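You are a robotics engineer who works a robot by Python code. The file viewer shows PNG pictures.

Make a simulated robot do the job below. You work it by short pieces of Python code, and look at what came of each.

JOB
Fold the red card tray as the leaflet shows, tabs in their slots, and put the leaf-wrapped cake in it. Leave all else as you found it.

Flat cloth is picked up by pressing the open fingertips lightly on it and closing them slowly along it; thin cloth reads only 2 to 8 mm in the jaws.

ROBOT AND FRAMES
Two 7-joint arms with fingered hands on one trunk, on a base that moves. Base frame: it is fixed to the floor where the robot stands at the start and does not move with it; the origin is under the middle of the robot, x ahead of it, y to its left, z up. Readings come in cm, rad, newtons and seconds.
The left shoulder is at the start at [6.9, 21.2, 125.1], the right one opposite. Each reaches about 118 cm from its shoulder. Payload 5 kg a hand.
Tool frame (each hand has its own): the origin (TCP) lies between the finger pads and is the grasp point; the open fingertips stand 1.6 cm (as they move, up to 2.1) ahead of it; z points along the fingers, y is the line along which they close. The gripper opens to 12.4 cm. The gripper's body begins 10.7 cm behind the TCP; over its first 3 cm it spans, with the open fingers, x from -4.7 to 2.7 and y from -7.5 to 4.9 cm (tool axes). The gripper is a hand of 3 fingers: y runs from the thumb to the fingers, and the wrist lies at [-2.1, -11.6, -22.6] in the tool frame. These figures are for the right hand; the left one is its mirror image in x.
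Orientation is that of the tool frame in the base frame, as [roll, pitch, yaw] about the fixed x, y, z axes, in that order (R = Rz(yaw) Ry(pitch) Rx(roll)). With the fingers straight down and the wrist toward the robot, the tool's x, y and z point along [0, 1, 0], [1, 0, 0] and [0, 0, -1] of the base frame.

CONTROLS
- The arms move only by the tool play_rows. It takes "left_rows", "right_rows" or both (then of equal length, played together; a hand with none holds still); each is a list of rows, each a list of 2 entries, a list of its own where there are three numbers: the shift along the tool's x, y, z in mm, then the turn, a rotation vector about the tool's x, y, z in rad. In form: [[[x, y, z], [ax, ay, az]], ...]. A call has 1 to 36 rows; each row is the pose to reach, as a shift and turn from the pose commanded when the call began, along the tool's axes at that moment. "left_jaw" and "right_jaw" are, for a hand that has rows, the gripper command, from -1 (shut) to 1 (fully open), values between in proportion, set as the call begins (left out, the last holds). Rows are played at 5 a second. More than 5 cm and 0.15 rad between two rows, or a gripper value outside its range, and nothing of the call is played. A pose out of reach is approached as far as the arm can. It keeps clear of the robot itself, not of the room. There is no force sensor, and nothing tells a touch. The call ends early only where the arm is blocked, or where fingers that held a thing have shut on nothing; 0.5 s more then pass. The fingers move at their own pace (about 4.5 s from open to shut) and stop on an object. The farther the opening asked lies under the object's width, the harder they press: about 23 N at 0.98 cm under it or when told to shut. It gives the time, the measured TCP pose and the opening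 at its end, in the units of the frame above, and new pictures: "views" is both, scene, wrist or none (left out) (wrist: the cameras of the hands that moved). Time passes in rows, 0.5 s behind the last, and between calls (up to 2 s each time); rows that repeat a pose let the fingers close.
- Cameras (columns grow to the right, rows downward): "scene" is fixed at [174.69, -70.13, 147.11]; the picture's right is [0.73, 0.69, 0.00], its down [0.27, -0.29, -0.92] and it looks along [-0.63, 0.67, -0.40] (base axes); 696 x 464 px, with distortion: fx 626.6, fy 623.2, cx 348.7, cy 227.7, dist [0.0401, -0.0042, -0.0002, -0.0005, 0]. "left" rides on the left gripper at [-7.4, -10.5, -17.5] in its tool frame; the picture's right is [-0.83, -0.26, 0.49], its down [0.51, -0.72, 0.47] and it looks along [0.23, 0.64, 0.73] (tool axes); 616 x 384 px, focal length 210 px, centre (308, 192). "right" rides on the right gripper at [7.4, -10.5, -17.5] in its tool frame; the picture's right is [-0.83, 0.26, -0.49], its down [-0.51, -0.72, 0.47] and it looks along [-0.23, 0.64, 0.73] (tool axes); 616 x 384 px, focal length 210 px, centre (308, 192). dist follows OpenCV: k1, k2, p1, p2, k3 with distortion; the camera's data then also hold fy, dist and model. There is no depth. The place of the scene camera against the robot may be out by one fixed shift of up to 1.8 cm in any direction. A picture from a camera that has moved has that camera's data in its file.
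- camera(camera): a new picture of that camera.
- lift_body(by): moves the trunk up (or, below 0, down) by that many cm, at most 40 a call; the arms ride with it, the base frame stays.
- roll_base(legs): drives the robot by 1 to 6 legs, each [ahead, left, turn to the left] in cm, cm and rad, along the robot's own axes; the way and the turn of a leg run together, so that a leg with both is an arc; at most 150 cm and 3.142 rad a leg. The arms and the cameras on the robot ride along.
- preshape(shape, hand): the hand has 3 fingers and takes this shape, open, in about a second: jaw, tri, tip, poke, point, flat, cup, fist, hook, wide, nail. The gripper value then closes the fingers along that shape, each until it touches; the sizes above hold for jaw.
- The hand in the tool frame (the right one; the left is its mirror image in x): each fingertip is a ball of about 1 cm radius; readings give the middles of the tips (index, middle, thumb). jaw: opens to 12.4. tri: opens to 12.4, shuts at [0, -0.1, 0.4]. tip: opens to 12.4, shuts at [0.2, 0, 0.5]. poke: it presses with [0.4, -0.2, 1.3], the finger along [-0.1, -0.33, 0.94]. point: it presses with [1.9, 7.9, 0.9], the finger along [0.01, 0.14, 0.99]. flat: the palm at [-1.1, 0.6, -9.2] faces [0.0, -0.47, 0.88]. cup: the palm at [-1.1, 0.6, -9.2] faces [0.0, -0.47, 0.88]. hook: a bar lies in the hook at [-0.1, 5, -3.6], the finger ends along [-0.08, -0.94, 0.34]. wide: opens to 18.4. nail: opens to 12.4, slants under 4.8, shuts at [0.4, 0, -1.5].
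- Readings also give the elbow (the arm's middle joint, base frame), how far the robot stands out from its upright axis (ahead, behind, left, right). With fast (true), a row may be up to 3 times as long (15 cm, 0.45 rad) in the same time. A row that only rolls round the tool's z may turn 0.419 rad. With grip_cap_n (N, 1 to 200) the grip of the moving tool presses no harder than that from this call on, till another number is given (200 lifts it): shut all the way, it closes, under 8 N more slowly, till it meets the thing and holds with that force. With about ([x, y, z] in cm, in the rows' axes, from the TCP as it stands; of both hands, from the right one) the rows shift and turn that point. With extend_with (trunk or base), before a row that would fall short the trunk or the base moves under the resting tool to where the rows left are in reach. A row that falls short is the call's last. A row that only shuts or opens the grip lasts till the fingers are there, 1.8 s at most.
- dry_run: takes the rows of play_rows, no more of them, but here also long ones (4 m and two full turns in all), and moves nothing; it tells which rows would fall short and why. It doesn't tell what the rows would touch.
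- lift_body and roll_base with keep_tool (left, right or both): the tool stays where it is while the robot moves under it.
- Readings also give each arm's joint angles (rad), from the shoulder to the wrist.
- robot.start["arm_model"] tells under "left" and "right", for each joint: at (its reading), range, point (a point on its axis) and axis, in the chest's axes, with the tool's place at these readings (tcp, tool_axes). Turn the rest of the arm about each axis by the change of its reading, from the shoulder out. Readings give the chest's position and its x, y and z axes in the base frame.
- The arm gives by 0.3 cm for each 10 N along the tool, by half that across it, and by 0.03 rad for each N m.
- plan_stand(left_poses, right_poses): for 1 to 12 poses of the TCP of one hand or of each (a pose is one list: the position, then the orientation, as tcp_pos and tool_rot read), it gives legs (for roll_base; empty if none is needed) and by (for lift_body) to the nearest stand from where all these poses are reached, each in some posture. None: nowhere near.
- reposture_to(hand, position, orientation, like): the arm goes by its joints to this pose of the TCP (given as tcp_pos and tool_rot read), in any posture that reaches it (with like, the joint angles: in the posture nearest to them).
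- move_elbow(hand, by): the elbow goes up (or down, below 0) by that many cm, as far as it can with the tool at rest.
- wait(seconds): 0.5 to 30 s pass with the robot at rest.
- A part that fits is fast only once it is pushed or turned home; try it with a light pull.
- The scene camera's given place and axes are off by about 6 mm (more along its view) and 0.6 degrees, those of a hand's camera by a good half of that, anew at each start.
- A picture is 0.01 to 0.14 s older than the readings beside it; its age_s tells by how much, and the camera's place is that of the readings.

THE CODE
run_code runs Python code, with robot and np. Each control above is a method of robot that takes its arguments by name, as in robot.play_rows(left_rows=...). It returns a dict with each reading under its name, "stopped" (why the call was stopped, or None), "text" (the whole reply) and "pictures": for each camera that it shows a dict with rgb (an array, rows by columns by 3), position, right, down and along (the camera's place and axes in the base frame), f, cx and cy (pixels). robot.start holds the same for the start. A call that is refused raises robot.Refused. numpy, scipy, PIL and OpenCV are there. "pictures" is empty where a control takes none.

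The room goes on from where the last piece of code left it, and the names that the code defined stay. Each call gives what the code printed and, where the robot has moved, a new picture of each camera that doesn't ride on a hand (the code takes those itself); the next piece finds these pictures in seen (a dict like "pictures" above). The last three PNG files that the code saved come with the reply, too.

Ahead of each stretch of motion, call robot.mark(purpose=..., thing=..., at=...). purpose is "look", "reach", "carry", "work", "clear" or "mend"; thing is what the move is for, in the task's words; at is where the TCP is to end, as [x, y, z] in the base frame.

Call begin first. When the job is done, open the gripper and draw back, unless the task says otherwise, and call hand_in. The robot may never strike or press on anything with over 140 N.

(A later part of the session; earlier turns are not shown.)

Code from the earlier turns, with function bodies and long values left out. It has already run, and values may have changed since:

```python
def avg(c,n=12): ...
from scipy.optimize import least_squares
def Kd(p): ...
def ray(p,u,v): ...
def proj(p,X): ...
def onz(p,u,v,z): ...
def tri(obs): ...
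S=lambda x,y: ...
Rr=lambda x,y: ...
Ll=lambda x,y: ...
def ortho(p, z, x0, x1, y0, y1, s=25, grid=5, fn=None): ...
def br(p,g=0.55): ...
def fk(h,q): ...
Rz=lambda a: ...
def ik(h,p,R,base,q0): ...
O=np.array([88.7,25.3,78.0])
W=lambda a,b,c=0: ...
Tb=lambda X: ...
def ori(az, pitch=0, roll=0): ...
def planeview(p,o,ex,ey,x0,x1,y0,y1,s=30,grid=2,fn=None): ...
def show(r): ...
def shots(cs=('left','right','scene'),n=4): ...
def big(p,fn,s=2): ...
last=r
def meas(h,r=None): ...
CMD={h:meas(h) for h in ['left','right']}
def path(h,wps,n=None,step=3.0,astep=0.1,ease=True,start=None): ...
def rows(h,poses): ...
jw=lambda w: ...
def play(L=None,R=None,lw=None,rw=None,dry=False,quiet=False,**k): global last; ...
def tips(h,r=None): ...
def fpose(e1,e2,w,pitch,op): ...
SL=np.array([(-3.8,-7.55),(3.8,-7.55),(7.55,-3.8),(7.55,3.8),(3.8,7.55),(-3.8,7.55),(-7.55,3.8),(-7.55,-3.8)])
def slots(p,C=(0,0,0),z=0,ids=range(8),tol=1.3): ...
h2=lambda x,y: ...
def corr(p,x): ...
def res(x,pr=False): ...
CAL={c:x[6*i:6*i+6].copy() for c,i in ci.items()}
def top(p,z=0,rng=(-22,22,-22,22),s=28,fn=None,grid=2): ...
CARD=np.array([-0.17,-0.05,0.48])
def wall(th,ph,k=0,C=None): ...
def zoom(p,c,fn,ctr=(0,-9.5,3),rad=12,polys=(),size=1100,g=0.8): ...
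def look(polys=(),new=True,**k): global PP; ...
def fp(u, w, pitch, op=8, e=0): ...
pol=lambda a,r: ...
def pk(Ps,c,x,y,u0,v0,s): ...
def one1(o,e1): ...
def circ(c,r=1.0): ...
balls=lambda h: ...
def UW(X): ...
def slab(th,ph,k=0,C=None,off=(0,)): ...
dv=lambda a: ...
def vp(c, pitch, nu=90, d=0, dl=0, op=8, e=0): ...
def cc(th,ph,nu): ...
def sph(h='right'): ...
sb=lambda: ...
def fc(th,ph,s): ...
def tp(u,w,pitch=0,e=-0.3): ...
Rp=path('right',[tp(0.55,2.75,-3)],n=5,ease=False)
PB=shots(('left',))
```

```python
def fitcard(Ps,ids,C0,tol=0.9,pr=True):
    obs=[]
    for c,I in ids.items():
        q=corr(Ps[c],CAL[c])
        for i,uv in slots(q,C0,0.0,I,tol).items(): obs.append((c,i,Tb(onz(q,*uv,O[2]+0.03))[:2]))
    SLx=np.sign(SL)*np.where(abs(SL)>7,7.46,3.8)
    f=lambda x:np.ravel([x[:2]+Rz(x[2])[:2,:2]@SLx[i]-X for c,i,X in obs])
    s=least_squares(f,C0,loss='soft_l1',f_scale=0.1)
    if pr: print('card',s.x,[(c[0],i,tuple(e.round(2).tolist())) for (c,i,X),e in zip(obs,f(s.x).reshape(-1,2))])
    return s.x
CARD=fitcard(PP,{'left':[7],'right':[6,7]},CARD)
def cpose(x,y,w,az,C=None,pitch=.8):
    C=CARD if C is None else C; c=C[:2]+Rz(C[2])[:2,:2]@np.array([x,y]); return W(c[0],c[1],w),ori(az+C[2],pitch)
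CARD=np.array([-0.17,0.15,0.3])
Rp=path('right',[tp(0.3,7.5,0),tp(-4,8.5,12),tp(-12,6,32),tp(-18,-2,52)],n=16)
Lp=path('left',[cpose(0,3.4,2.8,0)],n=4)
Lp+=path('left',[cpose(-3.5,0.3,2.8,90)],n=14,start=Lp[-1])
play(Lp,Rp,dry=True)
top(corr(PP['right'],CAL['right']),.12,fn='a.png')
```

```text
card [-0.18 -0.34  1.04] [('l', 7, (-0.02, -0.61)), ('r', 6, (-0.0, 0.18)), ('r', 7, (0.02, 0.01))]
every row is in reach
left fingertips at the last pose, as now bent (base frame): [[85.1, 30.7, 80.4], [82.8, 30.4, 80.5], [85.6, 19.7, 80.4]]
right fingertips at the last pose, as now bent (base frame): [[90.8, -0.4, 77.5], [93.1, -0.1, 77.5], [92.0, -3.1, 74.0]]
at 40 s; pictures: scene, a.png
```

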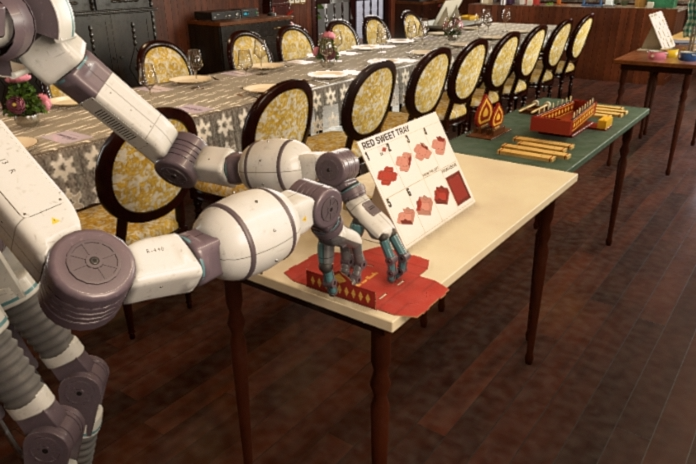

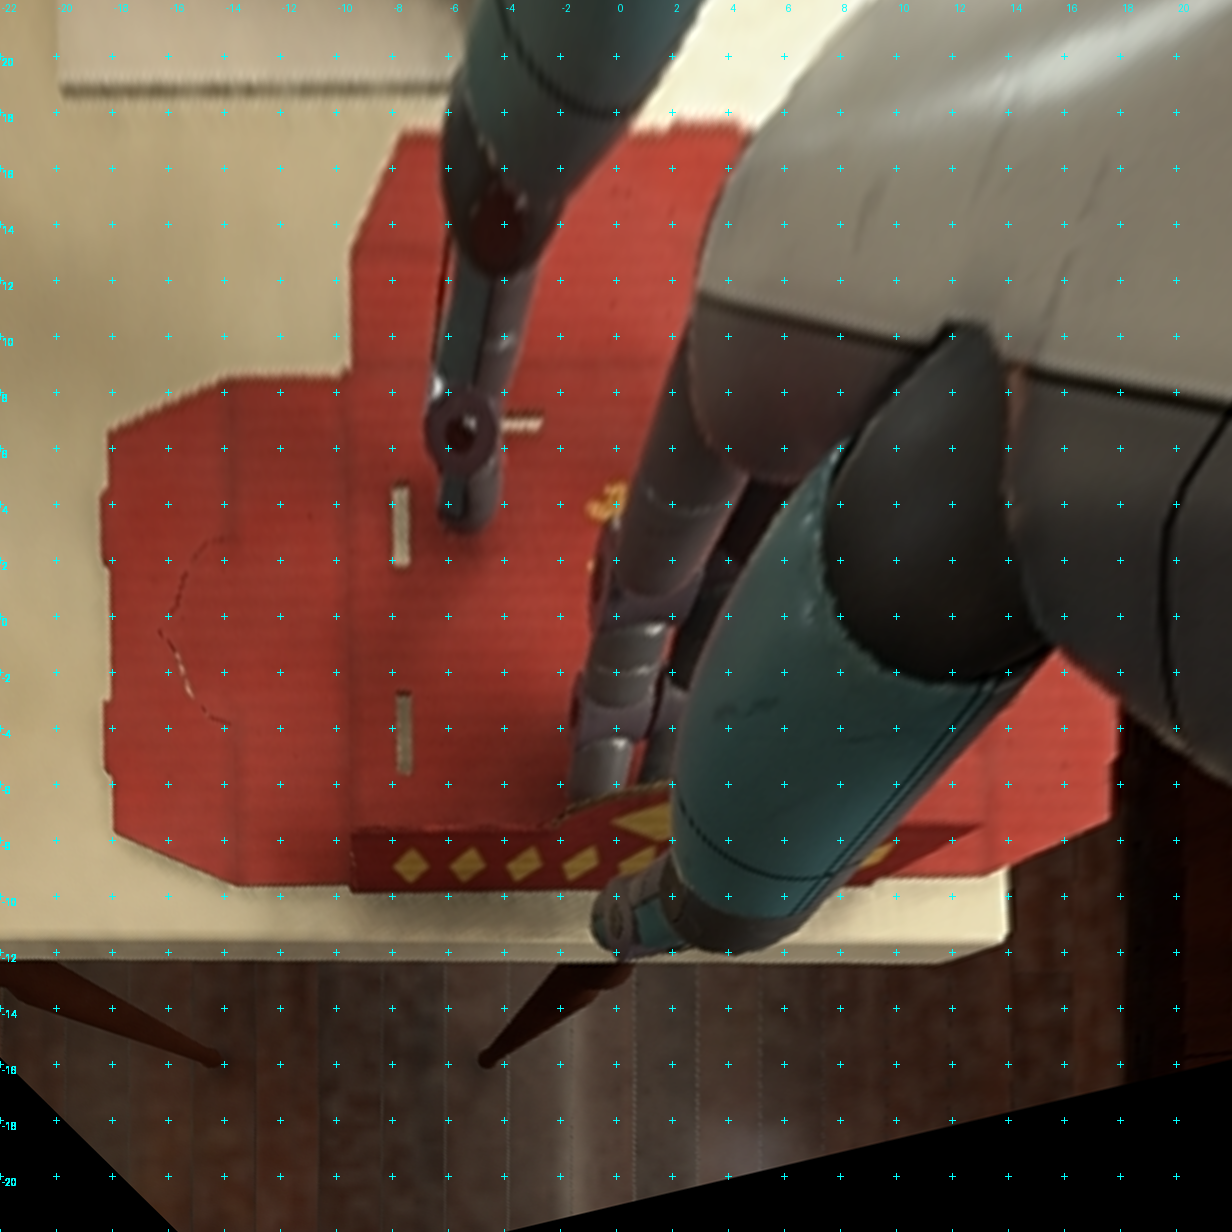

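```python
Lp=path('left',[cpose(0,3.4,2.8,0)],n=4)
Lp+=path('left',[cpose(-3.5,0.3,2.7,90,pitch=1.1)],n=14,start=Lp[-1])
Lp+=path('left',[cpose(-3.5,0.3,1.45,90,pitch=1.1)],n=3,start=Lp[-1])
robot.mark(purpose='reach',thing='red card tray, to turn it',at=Lp[-1][0].tolist())
play(Lp,Rp,lw=10.6,rw=8.0,grip_cap_n=200)
PP=shots(); big(PP['left'],'a.png'); top(corr(PP['left'],CAL['left']),.12,fn='b.png'); top(corr(PP['scene'],CAL['scene']),.12,fn='c.png')
```

```text
stopped None t 44.9
left T [-3.69  0.41  1.76] err [-0.02 -0.02  0.31] aerr [-0.  -0.1 -0.3] w 10.75 elb [-49.19 -15.07  16.29] q [0.728, 0.077, -0.63, 1.457, -0.321, -1.731, 1.379] 
   tips [[-0.73, 6.24, 0.52], [1.48, 6.29, 0.46], [0.0, -6.39, 0.31]] T [[-2.96, 6.66, 1.36], [-5.17, 6.71, 1.41], [-3.69, -5.97, 1.33]]
right T [ -0.34 -27.42  -1.96] err [-0.01 -0.07  0.04] aerr [ 0.1  0.  -0.1] w 7.82 elb [-27.05 -83.39  15.05] q [0.129, 0.515, -0.202, 1.559, 2.274, -0.735, -1.868] 
   tips [[0.76, 4.9, 0.51], [-1.44, 4.88, 0.5], [-0.01, -5.11, 0.37]] T [[-1.11, -24.01, 1.59], [1.09, -24.02, 1.58], [-0.32, -30.27, -6.22]]
at 45 s; pictures: scene, a.png, b.png, c.png
```

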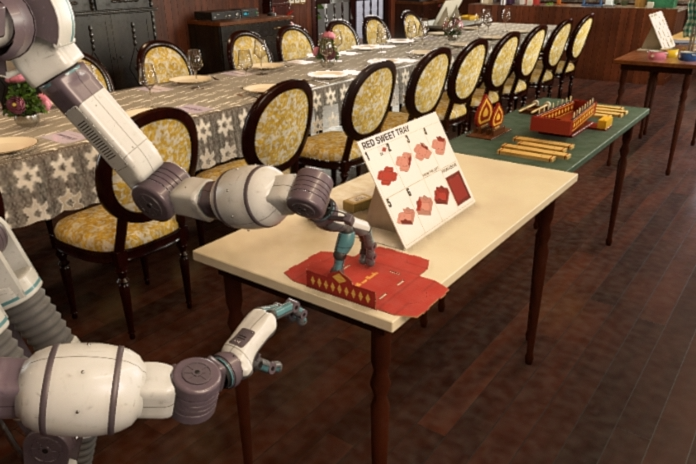

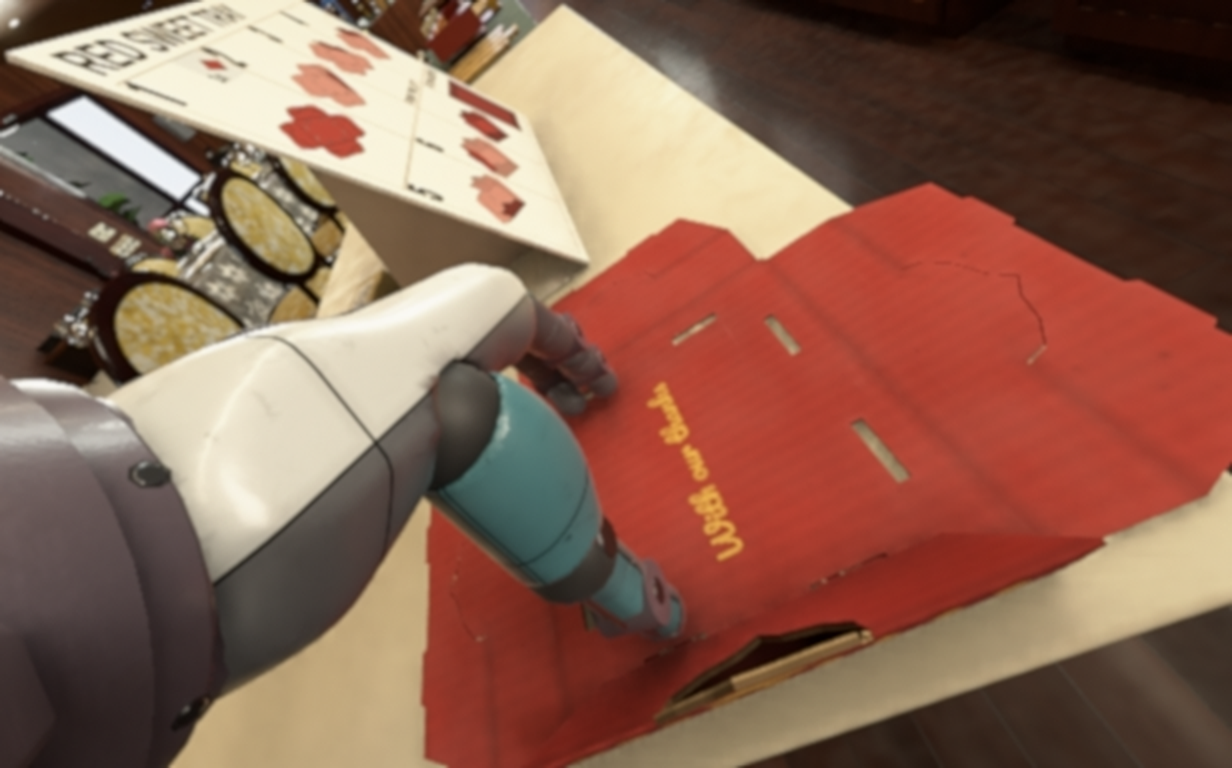

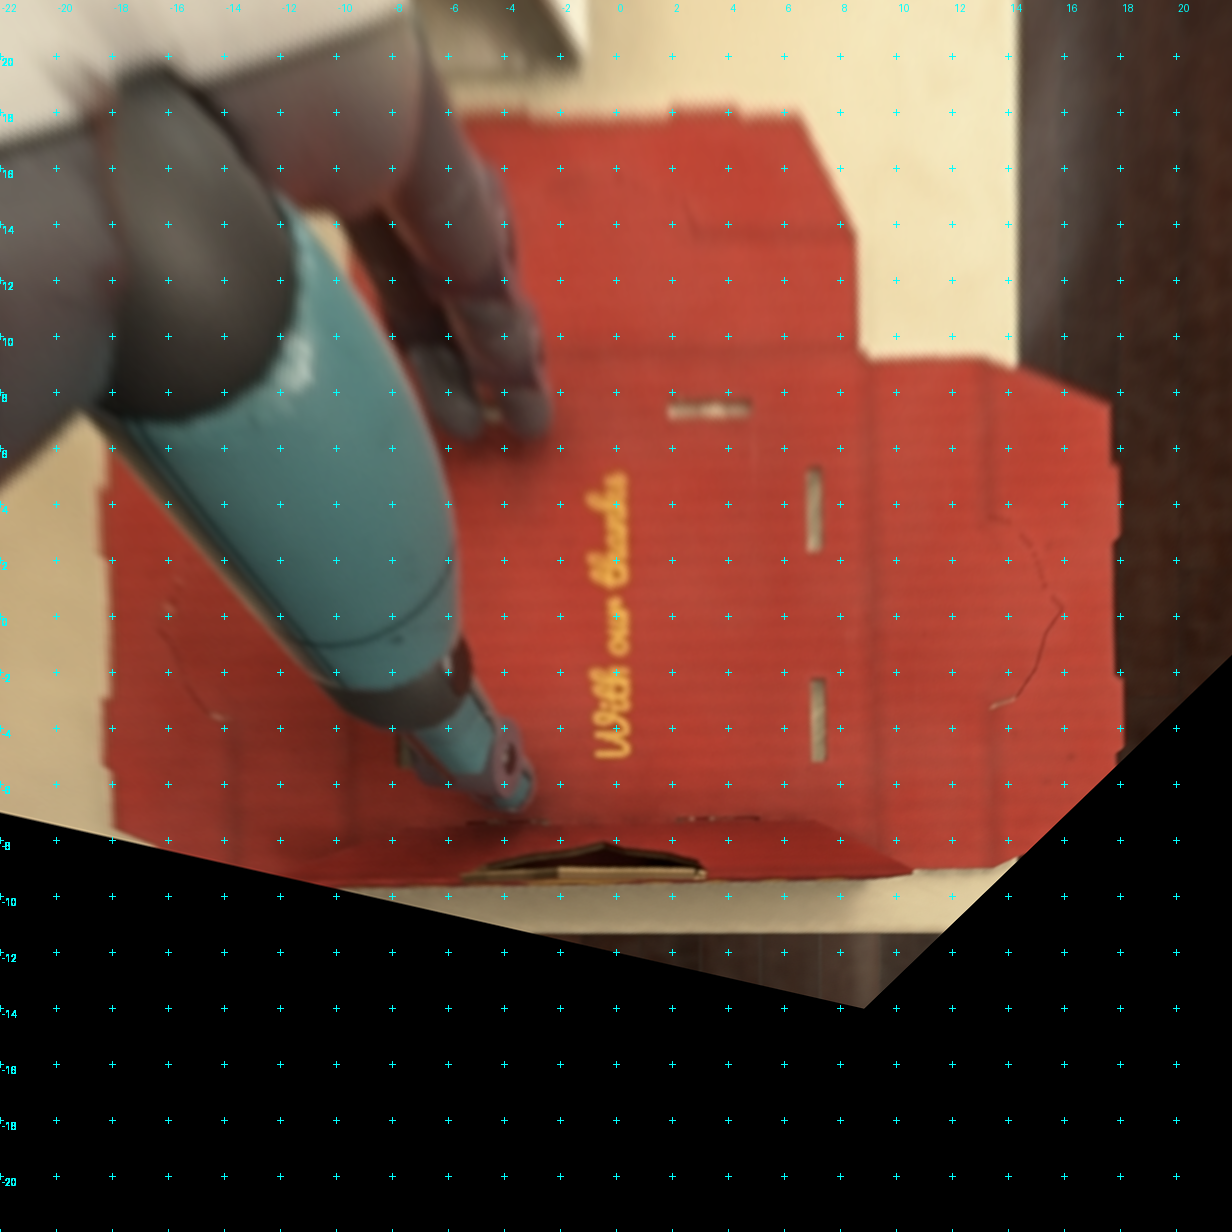

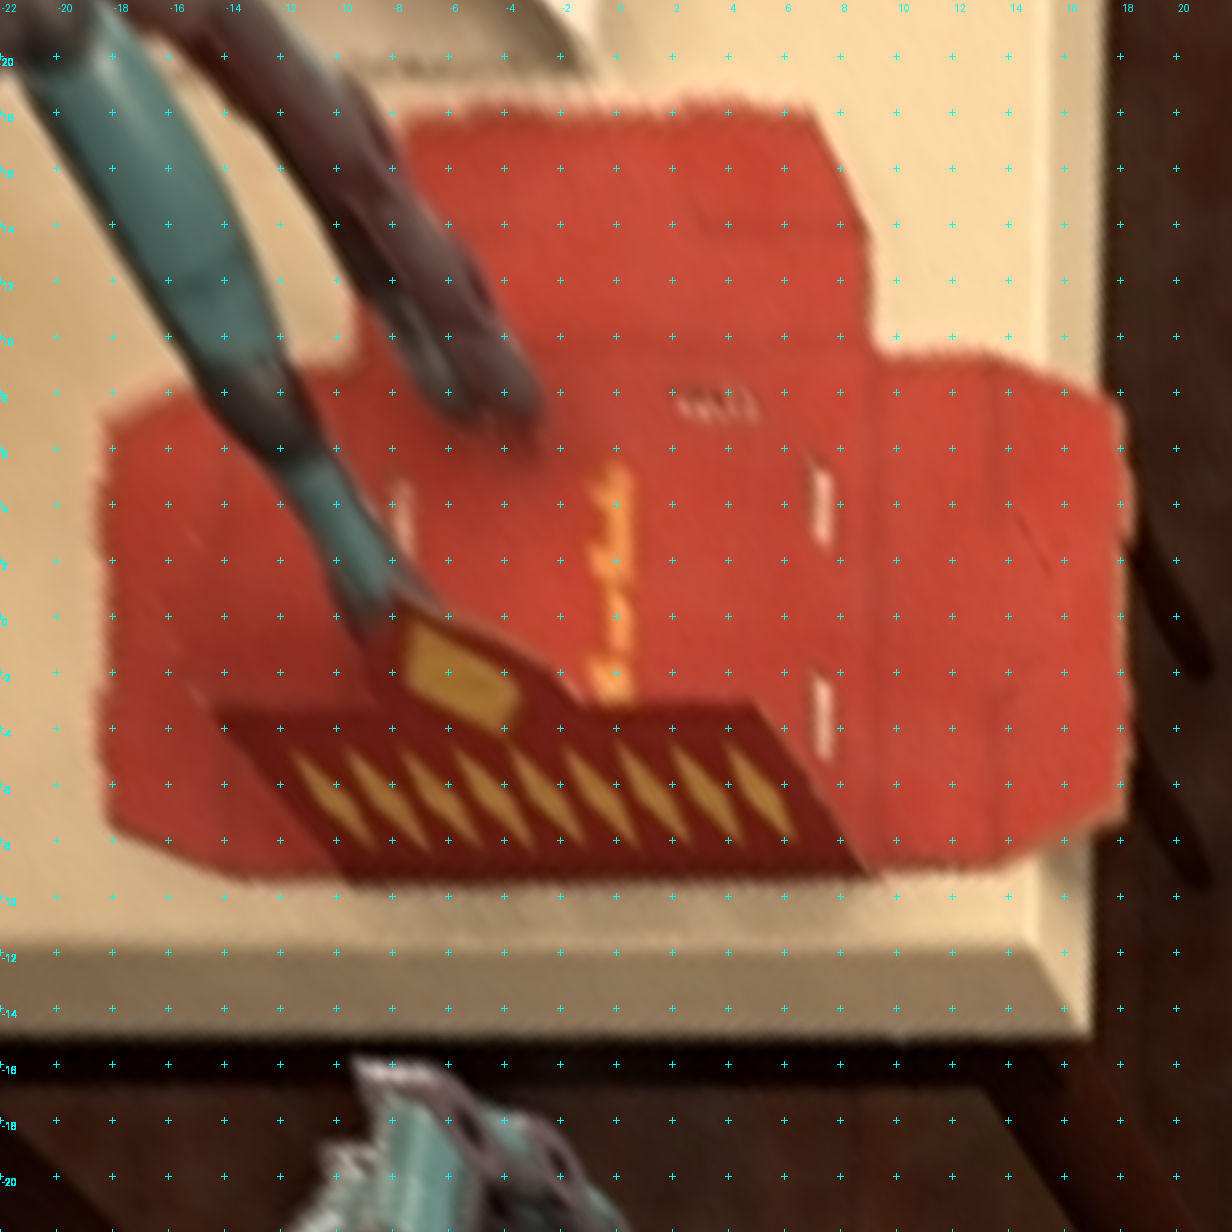

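```python
CARD=fitcard(PP,{'left':[2,3,4],'scene':[2,3,4]},np.array([-0.35,0.05,0.9]))
def carry(h,C0,C1,pose=None):
    p,R=pose or CMD[h]; D=Rz(C1[2]-C0[2]); return W(C1[0],C1[1])+D@(p-W(C0[0],C0[1])),D@R
C0=CARD.copy(); C1=np.array([-0.3,-0.95,-22])
Lp=path('left',[carry('left',C0,np.array([-0.3,-0.6,-7])),carry('left',C0,C1)],n=5)
robot.mark(purpose='work',thing='red card tray, turn it',at=carry('left',C0,np.array([-0.3,-0.95,-90]))[0].tolist())
play(Lp); PP=shots(); CARD=fitcard(PP,{'left':[2,3,4],'scene':[2,3,4]},C1)
top(corr(PP['left'],CAL['left']),.12,fn='b.png'); top(corr(PP['scene'],CAL['scene']),.12,fn='c.png')
```

```text
card [-0.27 -0.05  1.09] [('l', 2, (0.07, 0.18)), ('l', 3, (0.06, 0.3)), ('l', 4, (0.17, 0.07)), ('s', 2, (-0.05, -0.3)), ('s', 3, (-0.18, -0.15)), ('s', 4, (-0.08, -0.07))]
stopped None t 46.3
left T [-3.33  0.8   1.63] err [-0.09 -0.03  0.18] aerr [ 0.1 -0.   0.2] w 10.65 elb [-53.48 -11.27  16.62] q [0.719, 0.197, -0.679, 1.552, -0.152, -1.527, 1.108] 
   tips [[-0.73, 6.24, 0.52], [1.63, 6.24, 0.46], [0.08, -6.5, 0.29]] T [[-0.25, 6.29, 1.24], [-2.43, 7.19, 1.3], [-5.89, -5.17, 1.21]]
right T [ -0.36 -27.45  -1.99] err [-0.03 -0.1   0.01] aerr [ 0.1  0.  -0.1] w 7.82 elb [-27.05 -83.39  15.05] q [0.129, 0.515, -0.201, 1.56, 2.274, -0.735, -1.868] 
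   tips [[0.76, 4.9, 0.51], [-1.44, 4.88, 0.5], [-0.01, -5.11, 0.37]] T [[-1.13, -24.03, 1.56], [1.07, -24.05, 1.55], [-0.34, -30.3, -6.25]]
card [  0.02  -1.13 -29.64] [('l', 2, (-0.01, 1.15)), ('l', 3, (1.03, 0.42)), ('l', 4, (0.0, -0.7)), ('s', 2, (-0.58, -0.53)), ('s', 3, (1.08, 0.86)), ('s', 4, (-0.28, -0.67))]
at 46 s; pictures: scene, b.png, c.png
```

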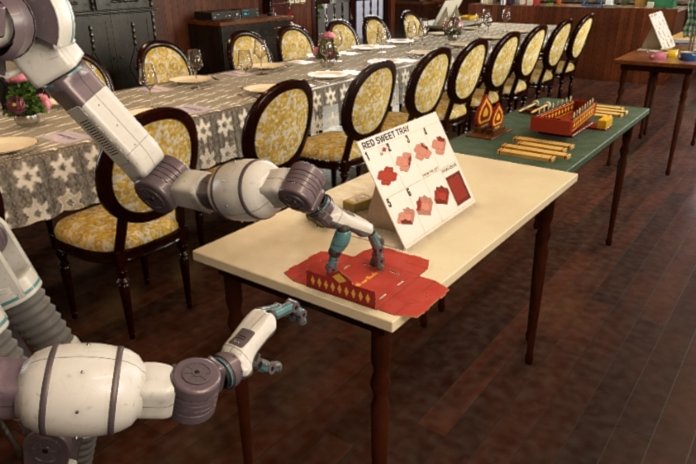

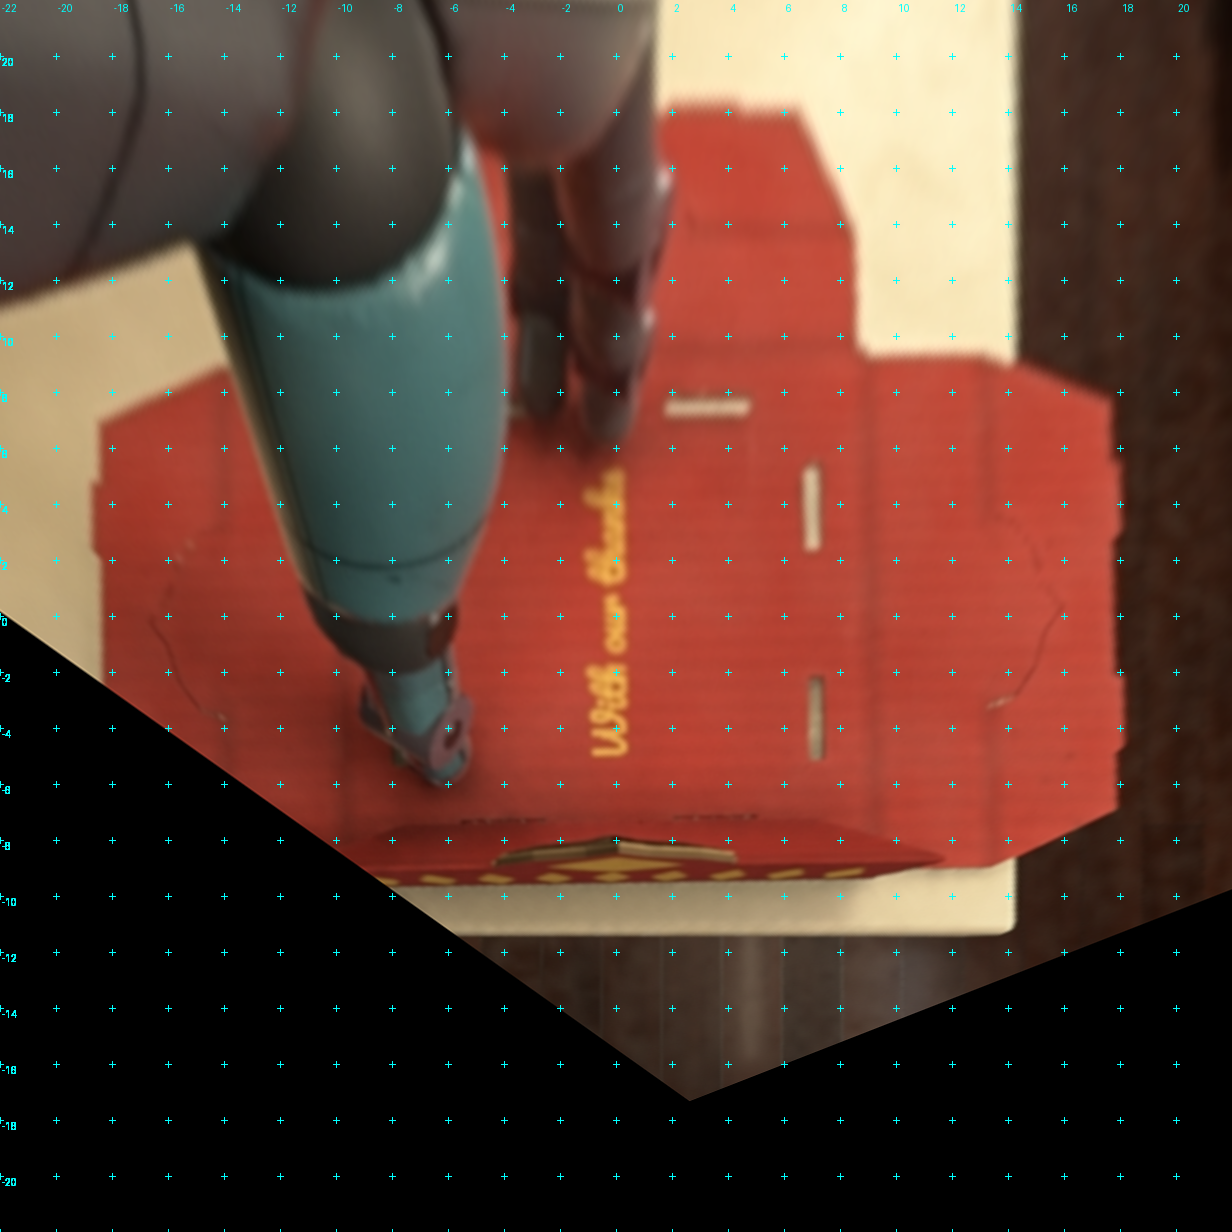

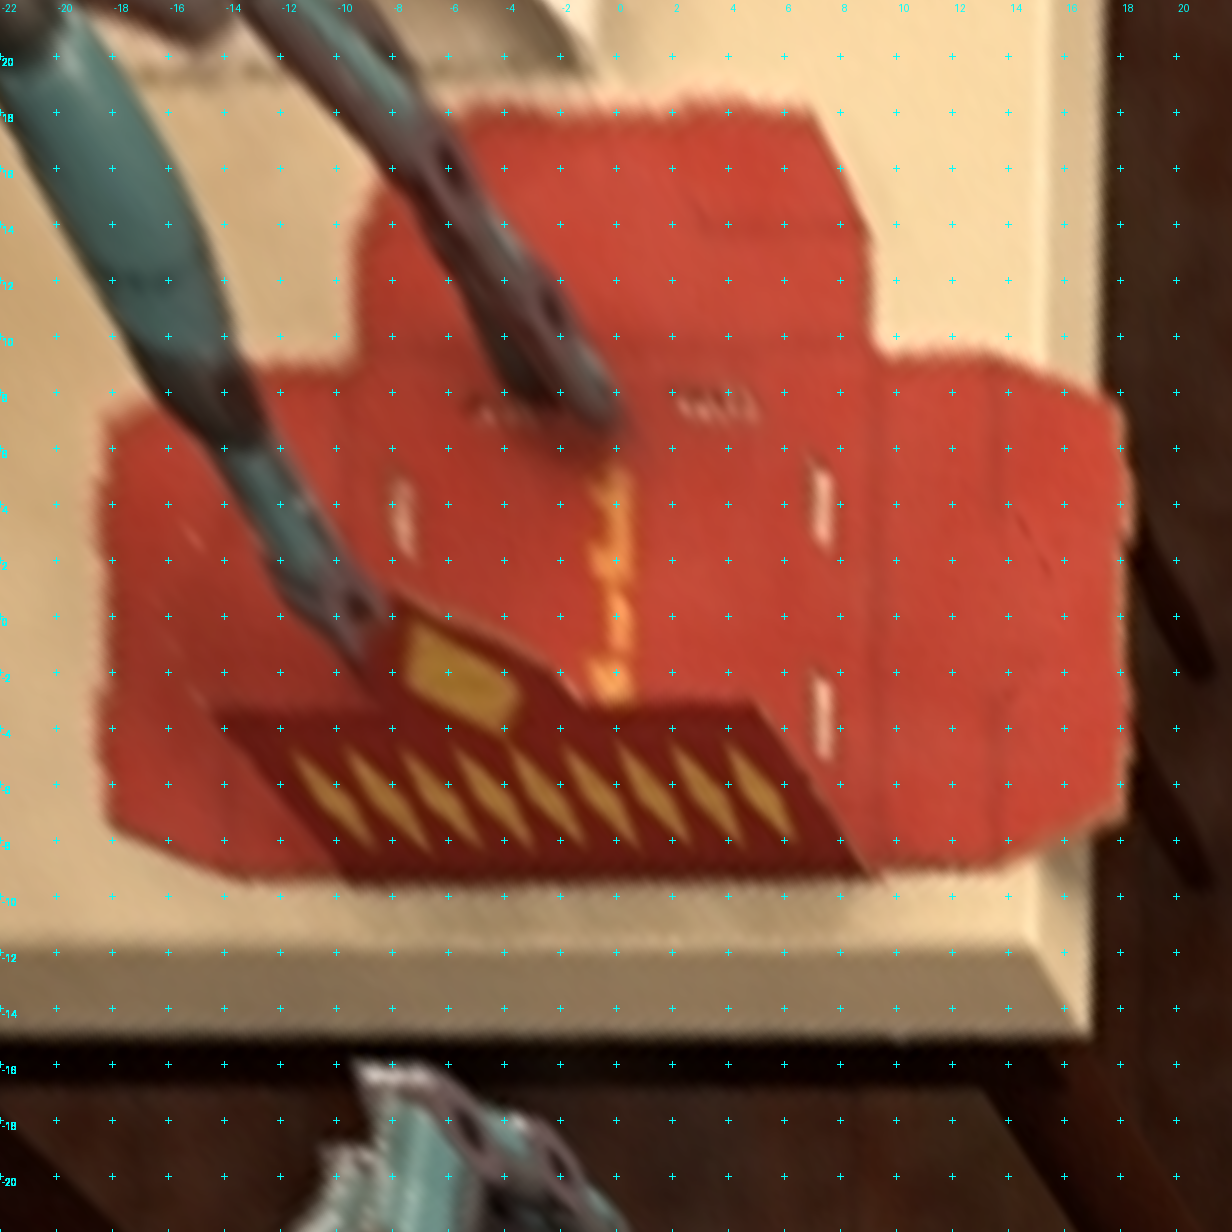

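```python
CARD=fitcard(PP,{'left':[2,3,4]},np.array([-0.4,0.1,1.1]))
CARD=np.array([-0.4,0.1,1.1])
Lp=path('left',[cpose(-3.0,0.3,6.0,72),cpose(-1.5,-4.5,9.0,81,pitch=0),cpose(0.3,-9.0,8.6,89,pitch=0),cpose(0.4,-9.35,5.7,90,pitch=0)],n=14)
robot.mark(purpose='reach',thing='red card tray, crest of the first wall',at=Lp[-1][0].tolist())
play(Lp,lw=2.4)
look(slab(91,153)+balls('left'),ctr=(0,-9,4),rad=10)
```

```text
card [-0.39 -0.02  0.55] [('l', 2, (-0.03, 0.1)), ('l', 3, (0.01, -0.01)), ('l', 4, (0.01, -0.08))]
stopped None t 49.6
left T [ 0.07 -9.14  5.73] err [-0.11  0.1   0.03] aerr [ 0.3  0.3 -0. ] w 2.23 elb [-44.86 -17.86  17.81] q [0.787, -0.019, -0.747, 1.466, -0.314, -1.895, 1.473] 
   tips [[-0.8, 2.22, 0.47], [1.66, 2.15, 0.52], [0.02, -2.29, 0.44]] T [[0.82, -6.91, 5.27], [-1.63, -7.02, 5.23], [0.09, -11.43, 5.28]]
right T [ -0.33 -27.41  -2.  ] err [ 0.   -0.06  0.  ] aerr [ 0.1  0.  -0.1] w 7.82 elb [-27.05 -83.39  15.05] q [0.129, 0.517, -0.201, 1.56, 2.272, -0.735, -1.868] 
   tips [[0.76, 4.9, 0.51], [-1.44, 4.88, 0.5], [-0.01, -5.11, 0.37]] T [[-1.1, -24.0, 1.55], [1.1, -24.01, 1.54], [-0.31, -30.26, -6.26]]
left crop 220 147 scale 5
right crop 252 129 scale 10
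scene crop 295 235 scale 12
at 50 s; pictures: scene, a.png, b.png, c.png
```

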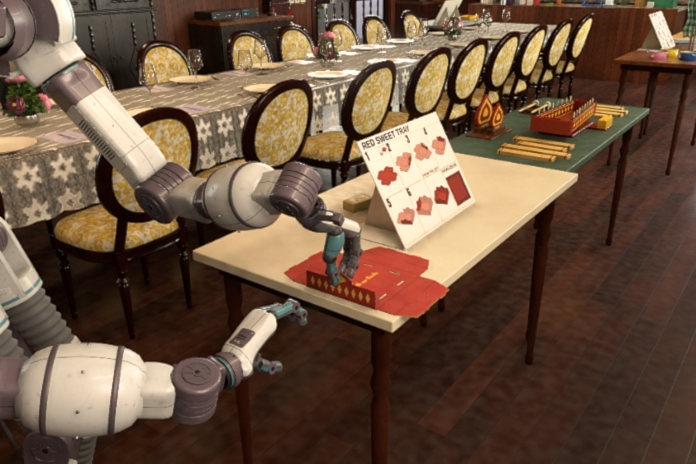

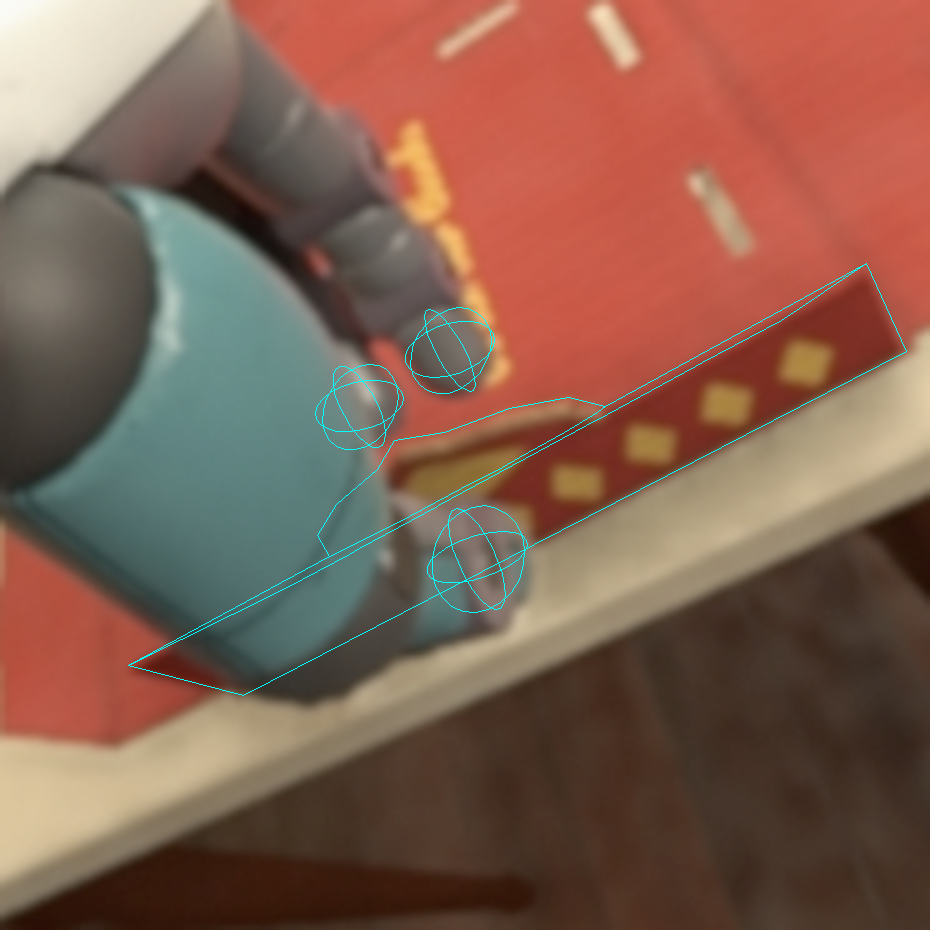

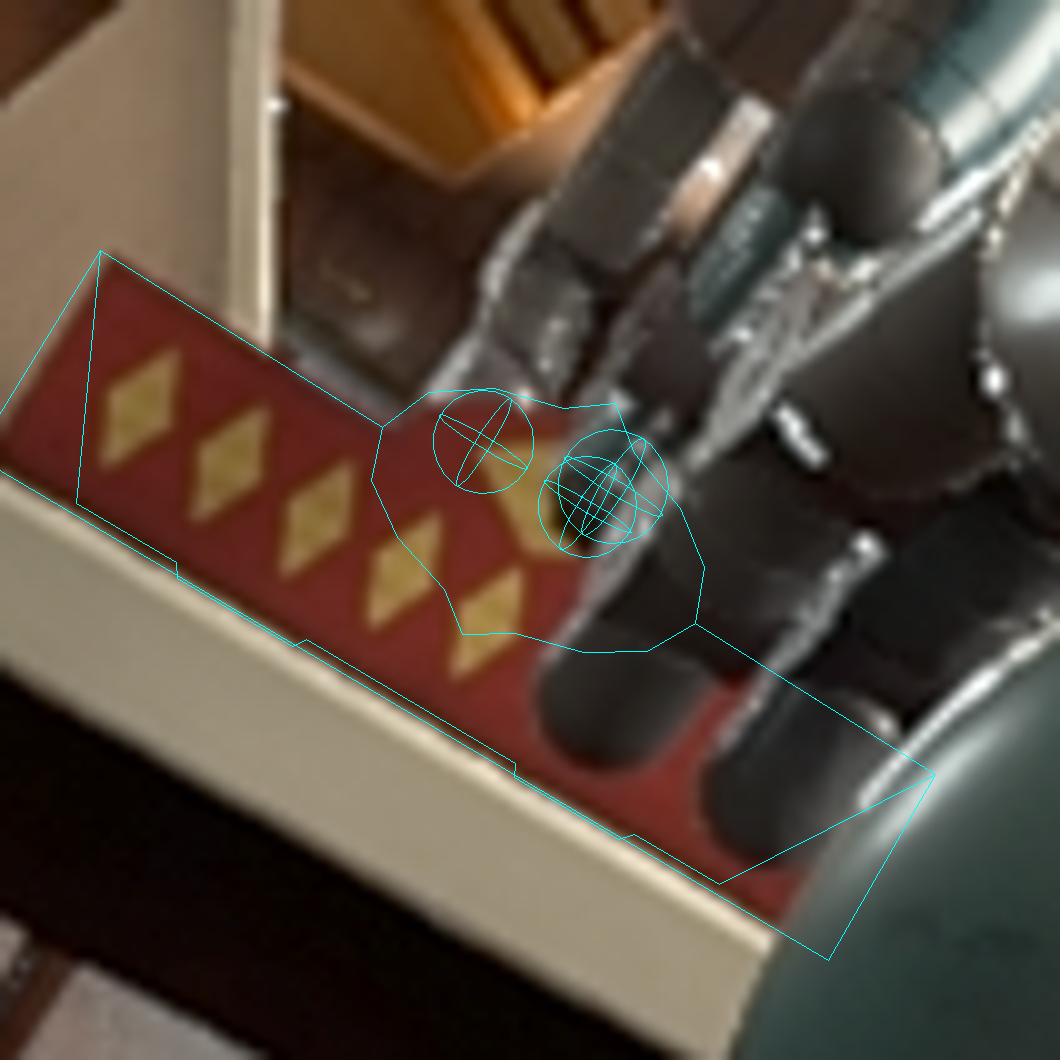

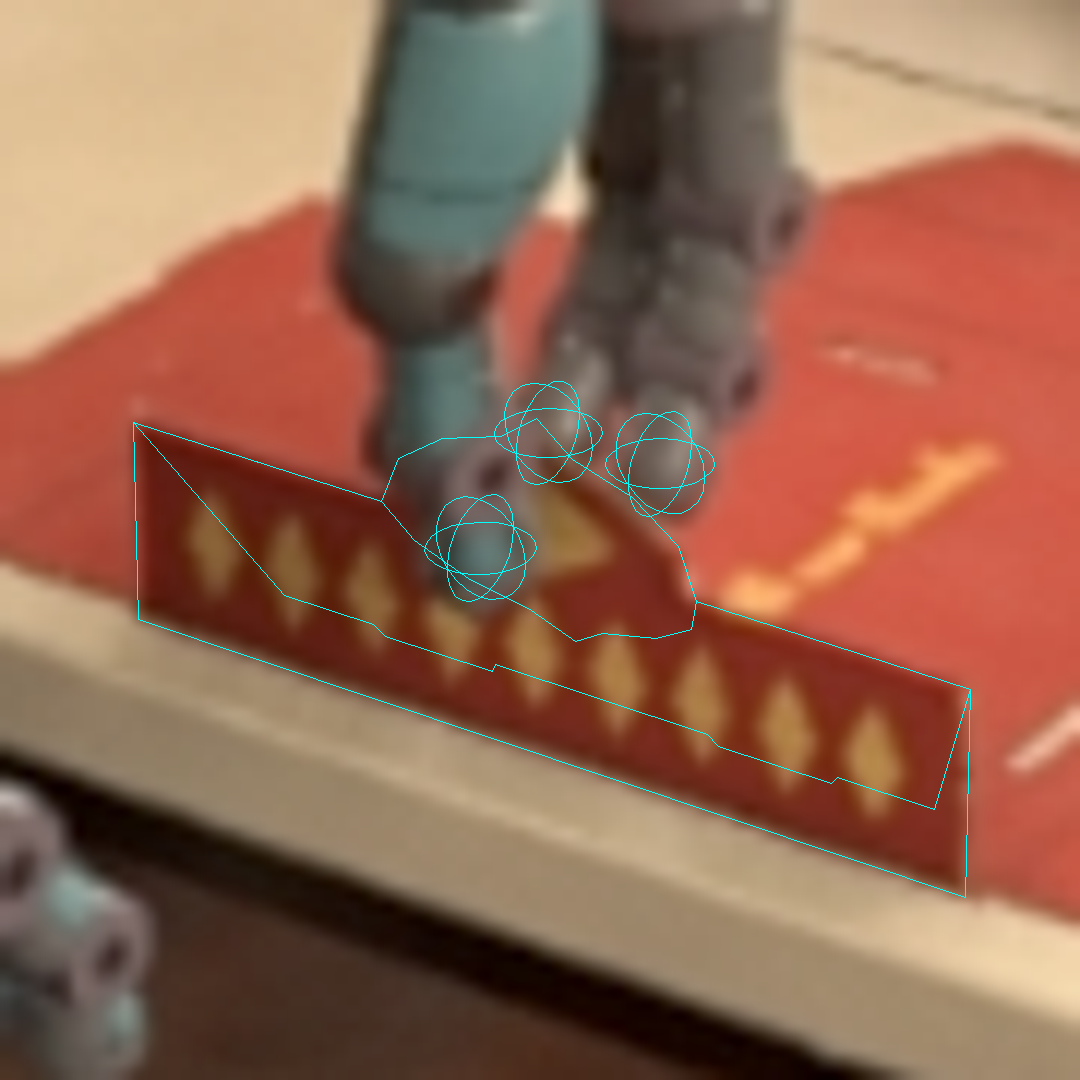

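```python
play(path('left',[cpose(0.4,-9.42,5.45,90,pitch=0)],n=5),lw=0,grip_cap_n=10)
def turn(C0,C1,n,lead=0.2):
    L=[]
    for t in np.arange(1,n+1)/n:
        s=0.5*t+0.5*(3*t*t-2*t**3); k=min(1,t/lead)
        L.append(carry('left',C0,np.r_[C0[:2]+k*(C1[:2]-C0[:2]),C0[2]+s*(C1[2]-C0[2])]))
    return L
C1=np.array([-0.3,-1.0,-90.]); Lp=turn(CARD,C1,16)
print(last['left_gripper_width'])
if last['left_gripper_width']<0.8:
    robot.mark(purpose='carry',thing='red card tray, turn it',at=Lp[-1][0].tolist())
    play(Lp)
PP=shots(); big(PP['left'],'a.png'); top(corr(PP['left'],CAL['left']),0,fn='b.png'); top(corr(PP['scene'],CAL['scene']),.12,fn='c.png')
```

```text
stopped None t 51.5
left T [ 0.23 -9.25  5.69] err [0.05 0.06 0.24] aerr [0.3 0.2 0.1] w 0.0 elb [-44.41 -17.76  17.9 ] q [0.784, -0.021, -0.747, 1.464, -0.316, -1.894, 1.475] 
   tips [[-0.79, 0.65, 0.65], [1.64, 0.82, 0.42], [0.02, -1.14, 0.3]] T [[1.0, -8.58, 5.04], [-1.43, -8.47, 5.28], [0.23, -10.39, 5.38]]
right T [ -0.38 -27.49  -1.96] err [-0.05 -0.13  0.04] aerr [ 0.1  0.1 -0.1] w 7.82 elb [-27.05 -83.39  15.05] q [0.129, 0.515, -0.201, 1.56, 2.274, -0.735, -1.868] 
   tips [[0.76, 4.9, 0.51], [-1.44, 4.88, 0.5], [-0.01, -5.11, 0.37]] T [[-1.15, -24.07, 1.59], [1.05, -24.08, 1.58], [-0.36, -30.34, -6.22]]
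0.0
stopped None t 55.1
left T [-9.72 -1.42  5.68] err [ 0.   -0.02  0.23] aerr [ 0.2 -0.   0. ] w 0.0 elb [-65.58   3.08  24.87] q [0.824, 0.63, -0.859, 1.765, 0.759, -1.052, 0.134] 
   tips [[-0.81, 0.72, 0.57], [1.59, 0.72, 0.47], [0.03, -1.06, 0.37]] T [[-9.0, -2.22, 5.11], [-9.0, 0.18, 5.22], [-10.78, -1.39, 5.31]]
right T [ -0.41 -27.45  -1.94] err [-0.09 -0.1   0.06] aerr [ 0.1  0.  -0.1] w 7.82 elb [-27.42 -83.08  15.21] q [0.129, 0.515, -0.202, 1.562, 2.272, -0.733, -1.868] 
   tips [[0.76, 4.9, 0.51], [-1.44, 4.88, 0.5], [-0.01, -5.11, 0.37]] T [[-1.18, -24.04, 1.61], [1.02, -24.05, 1.6], [-0.39, -30.3, -6.2]]
at 55 s; pictures: scene, a.png, b.png, c.png
```

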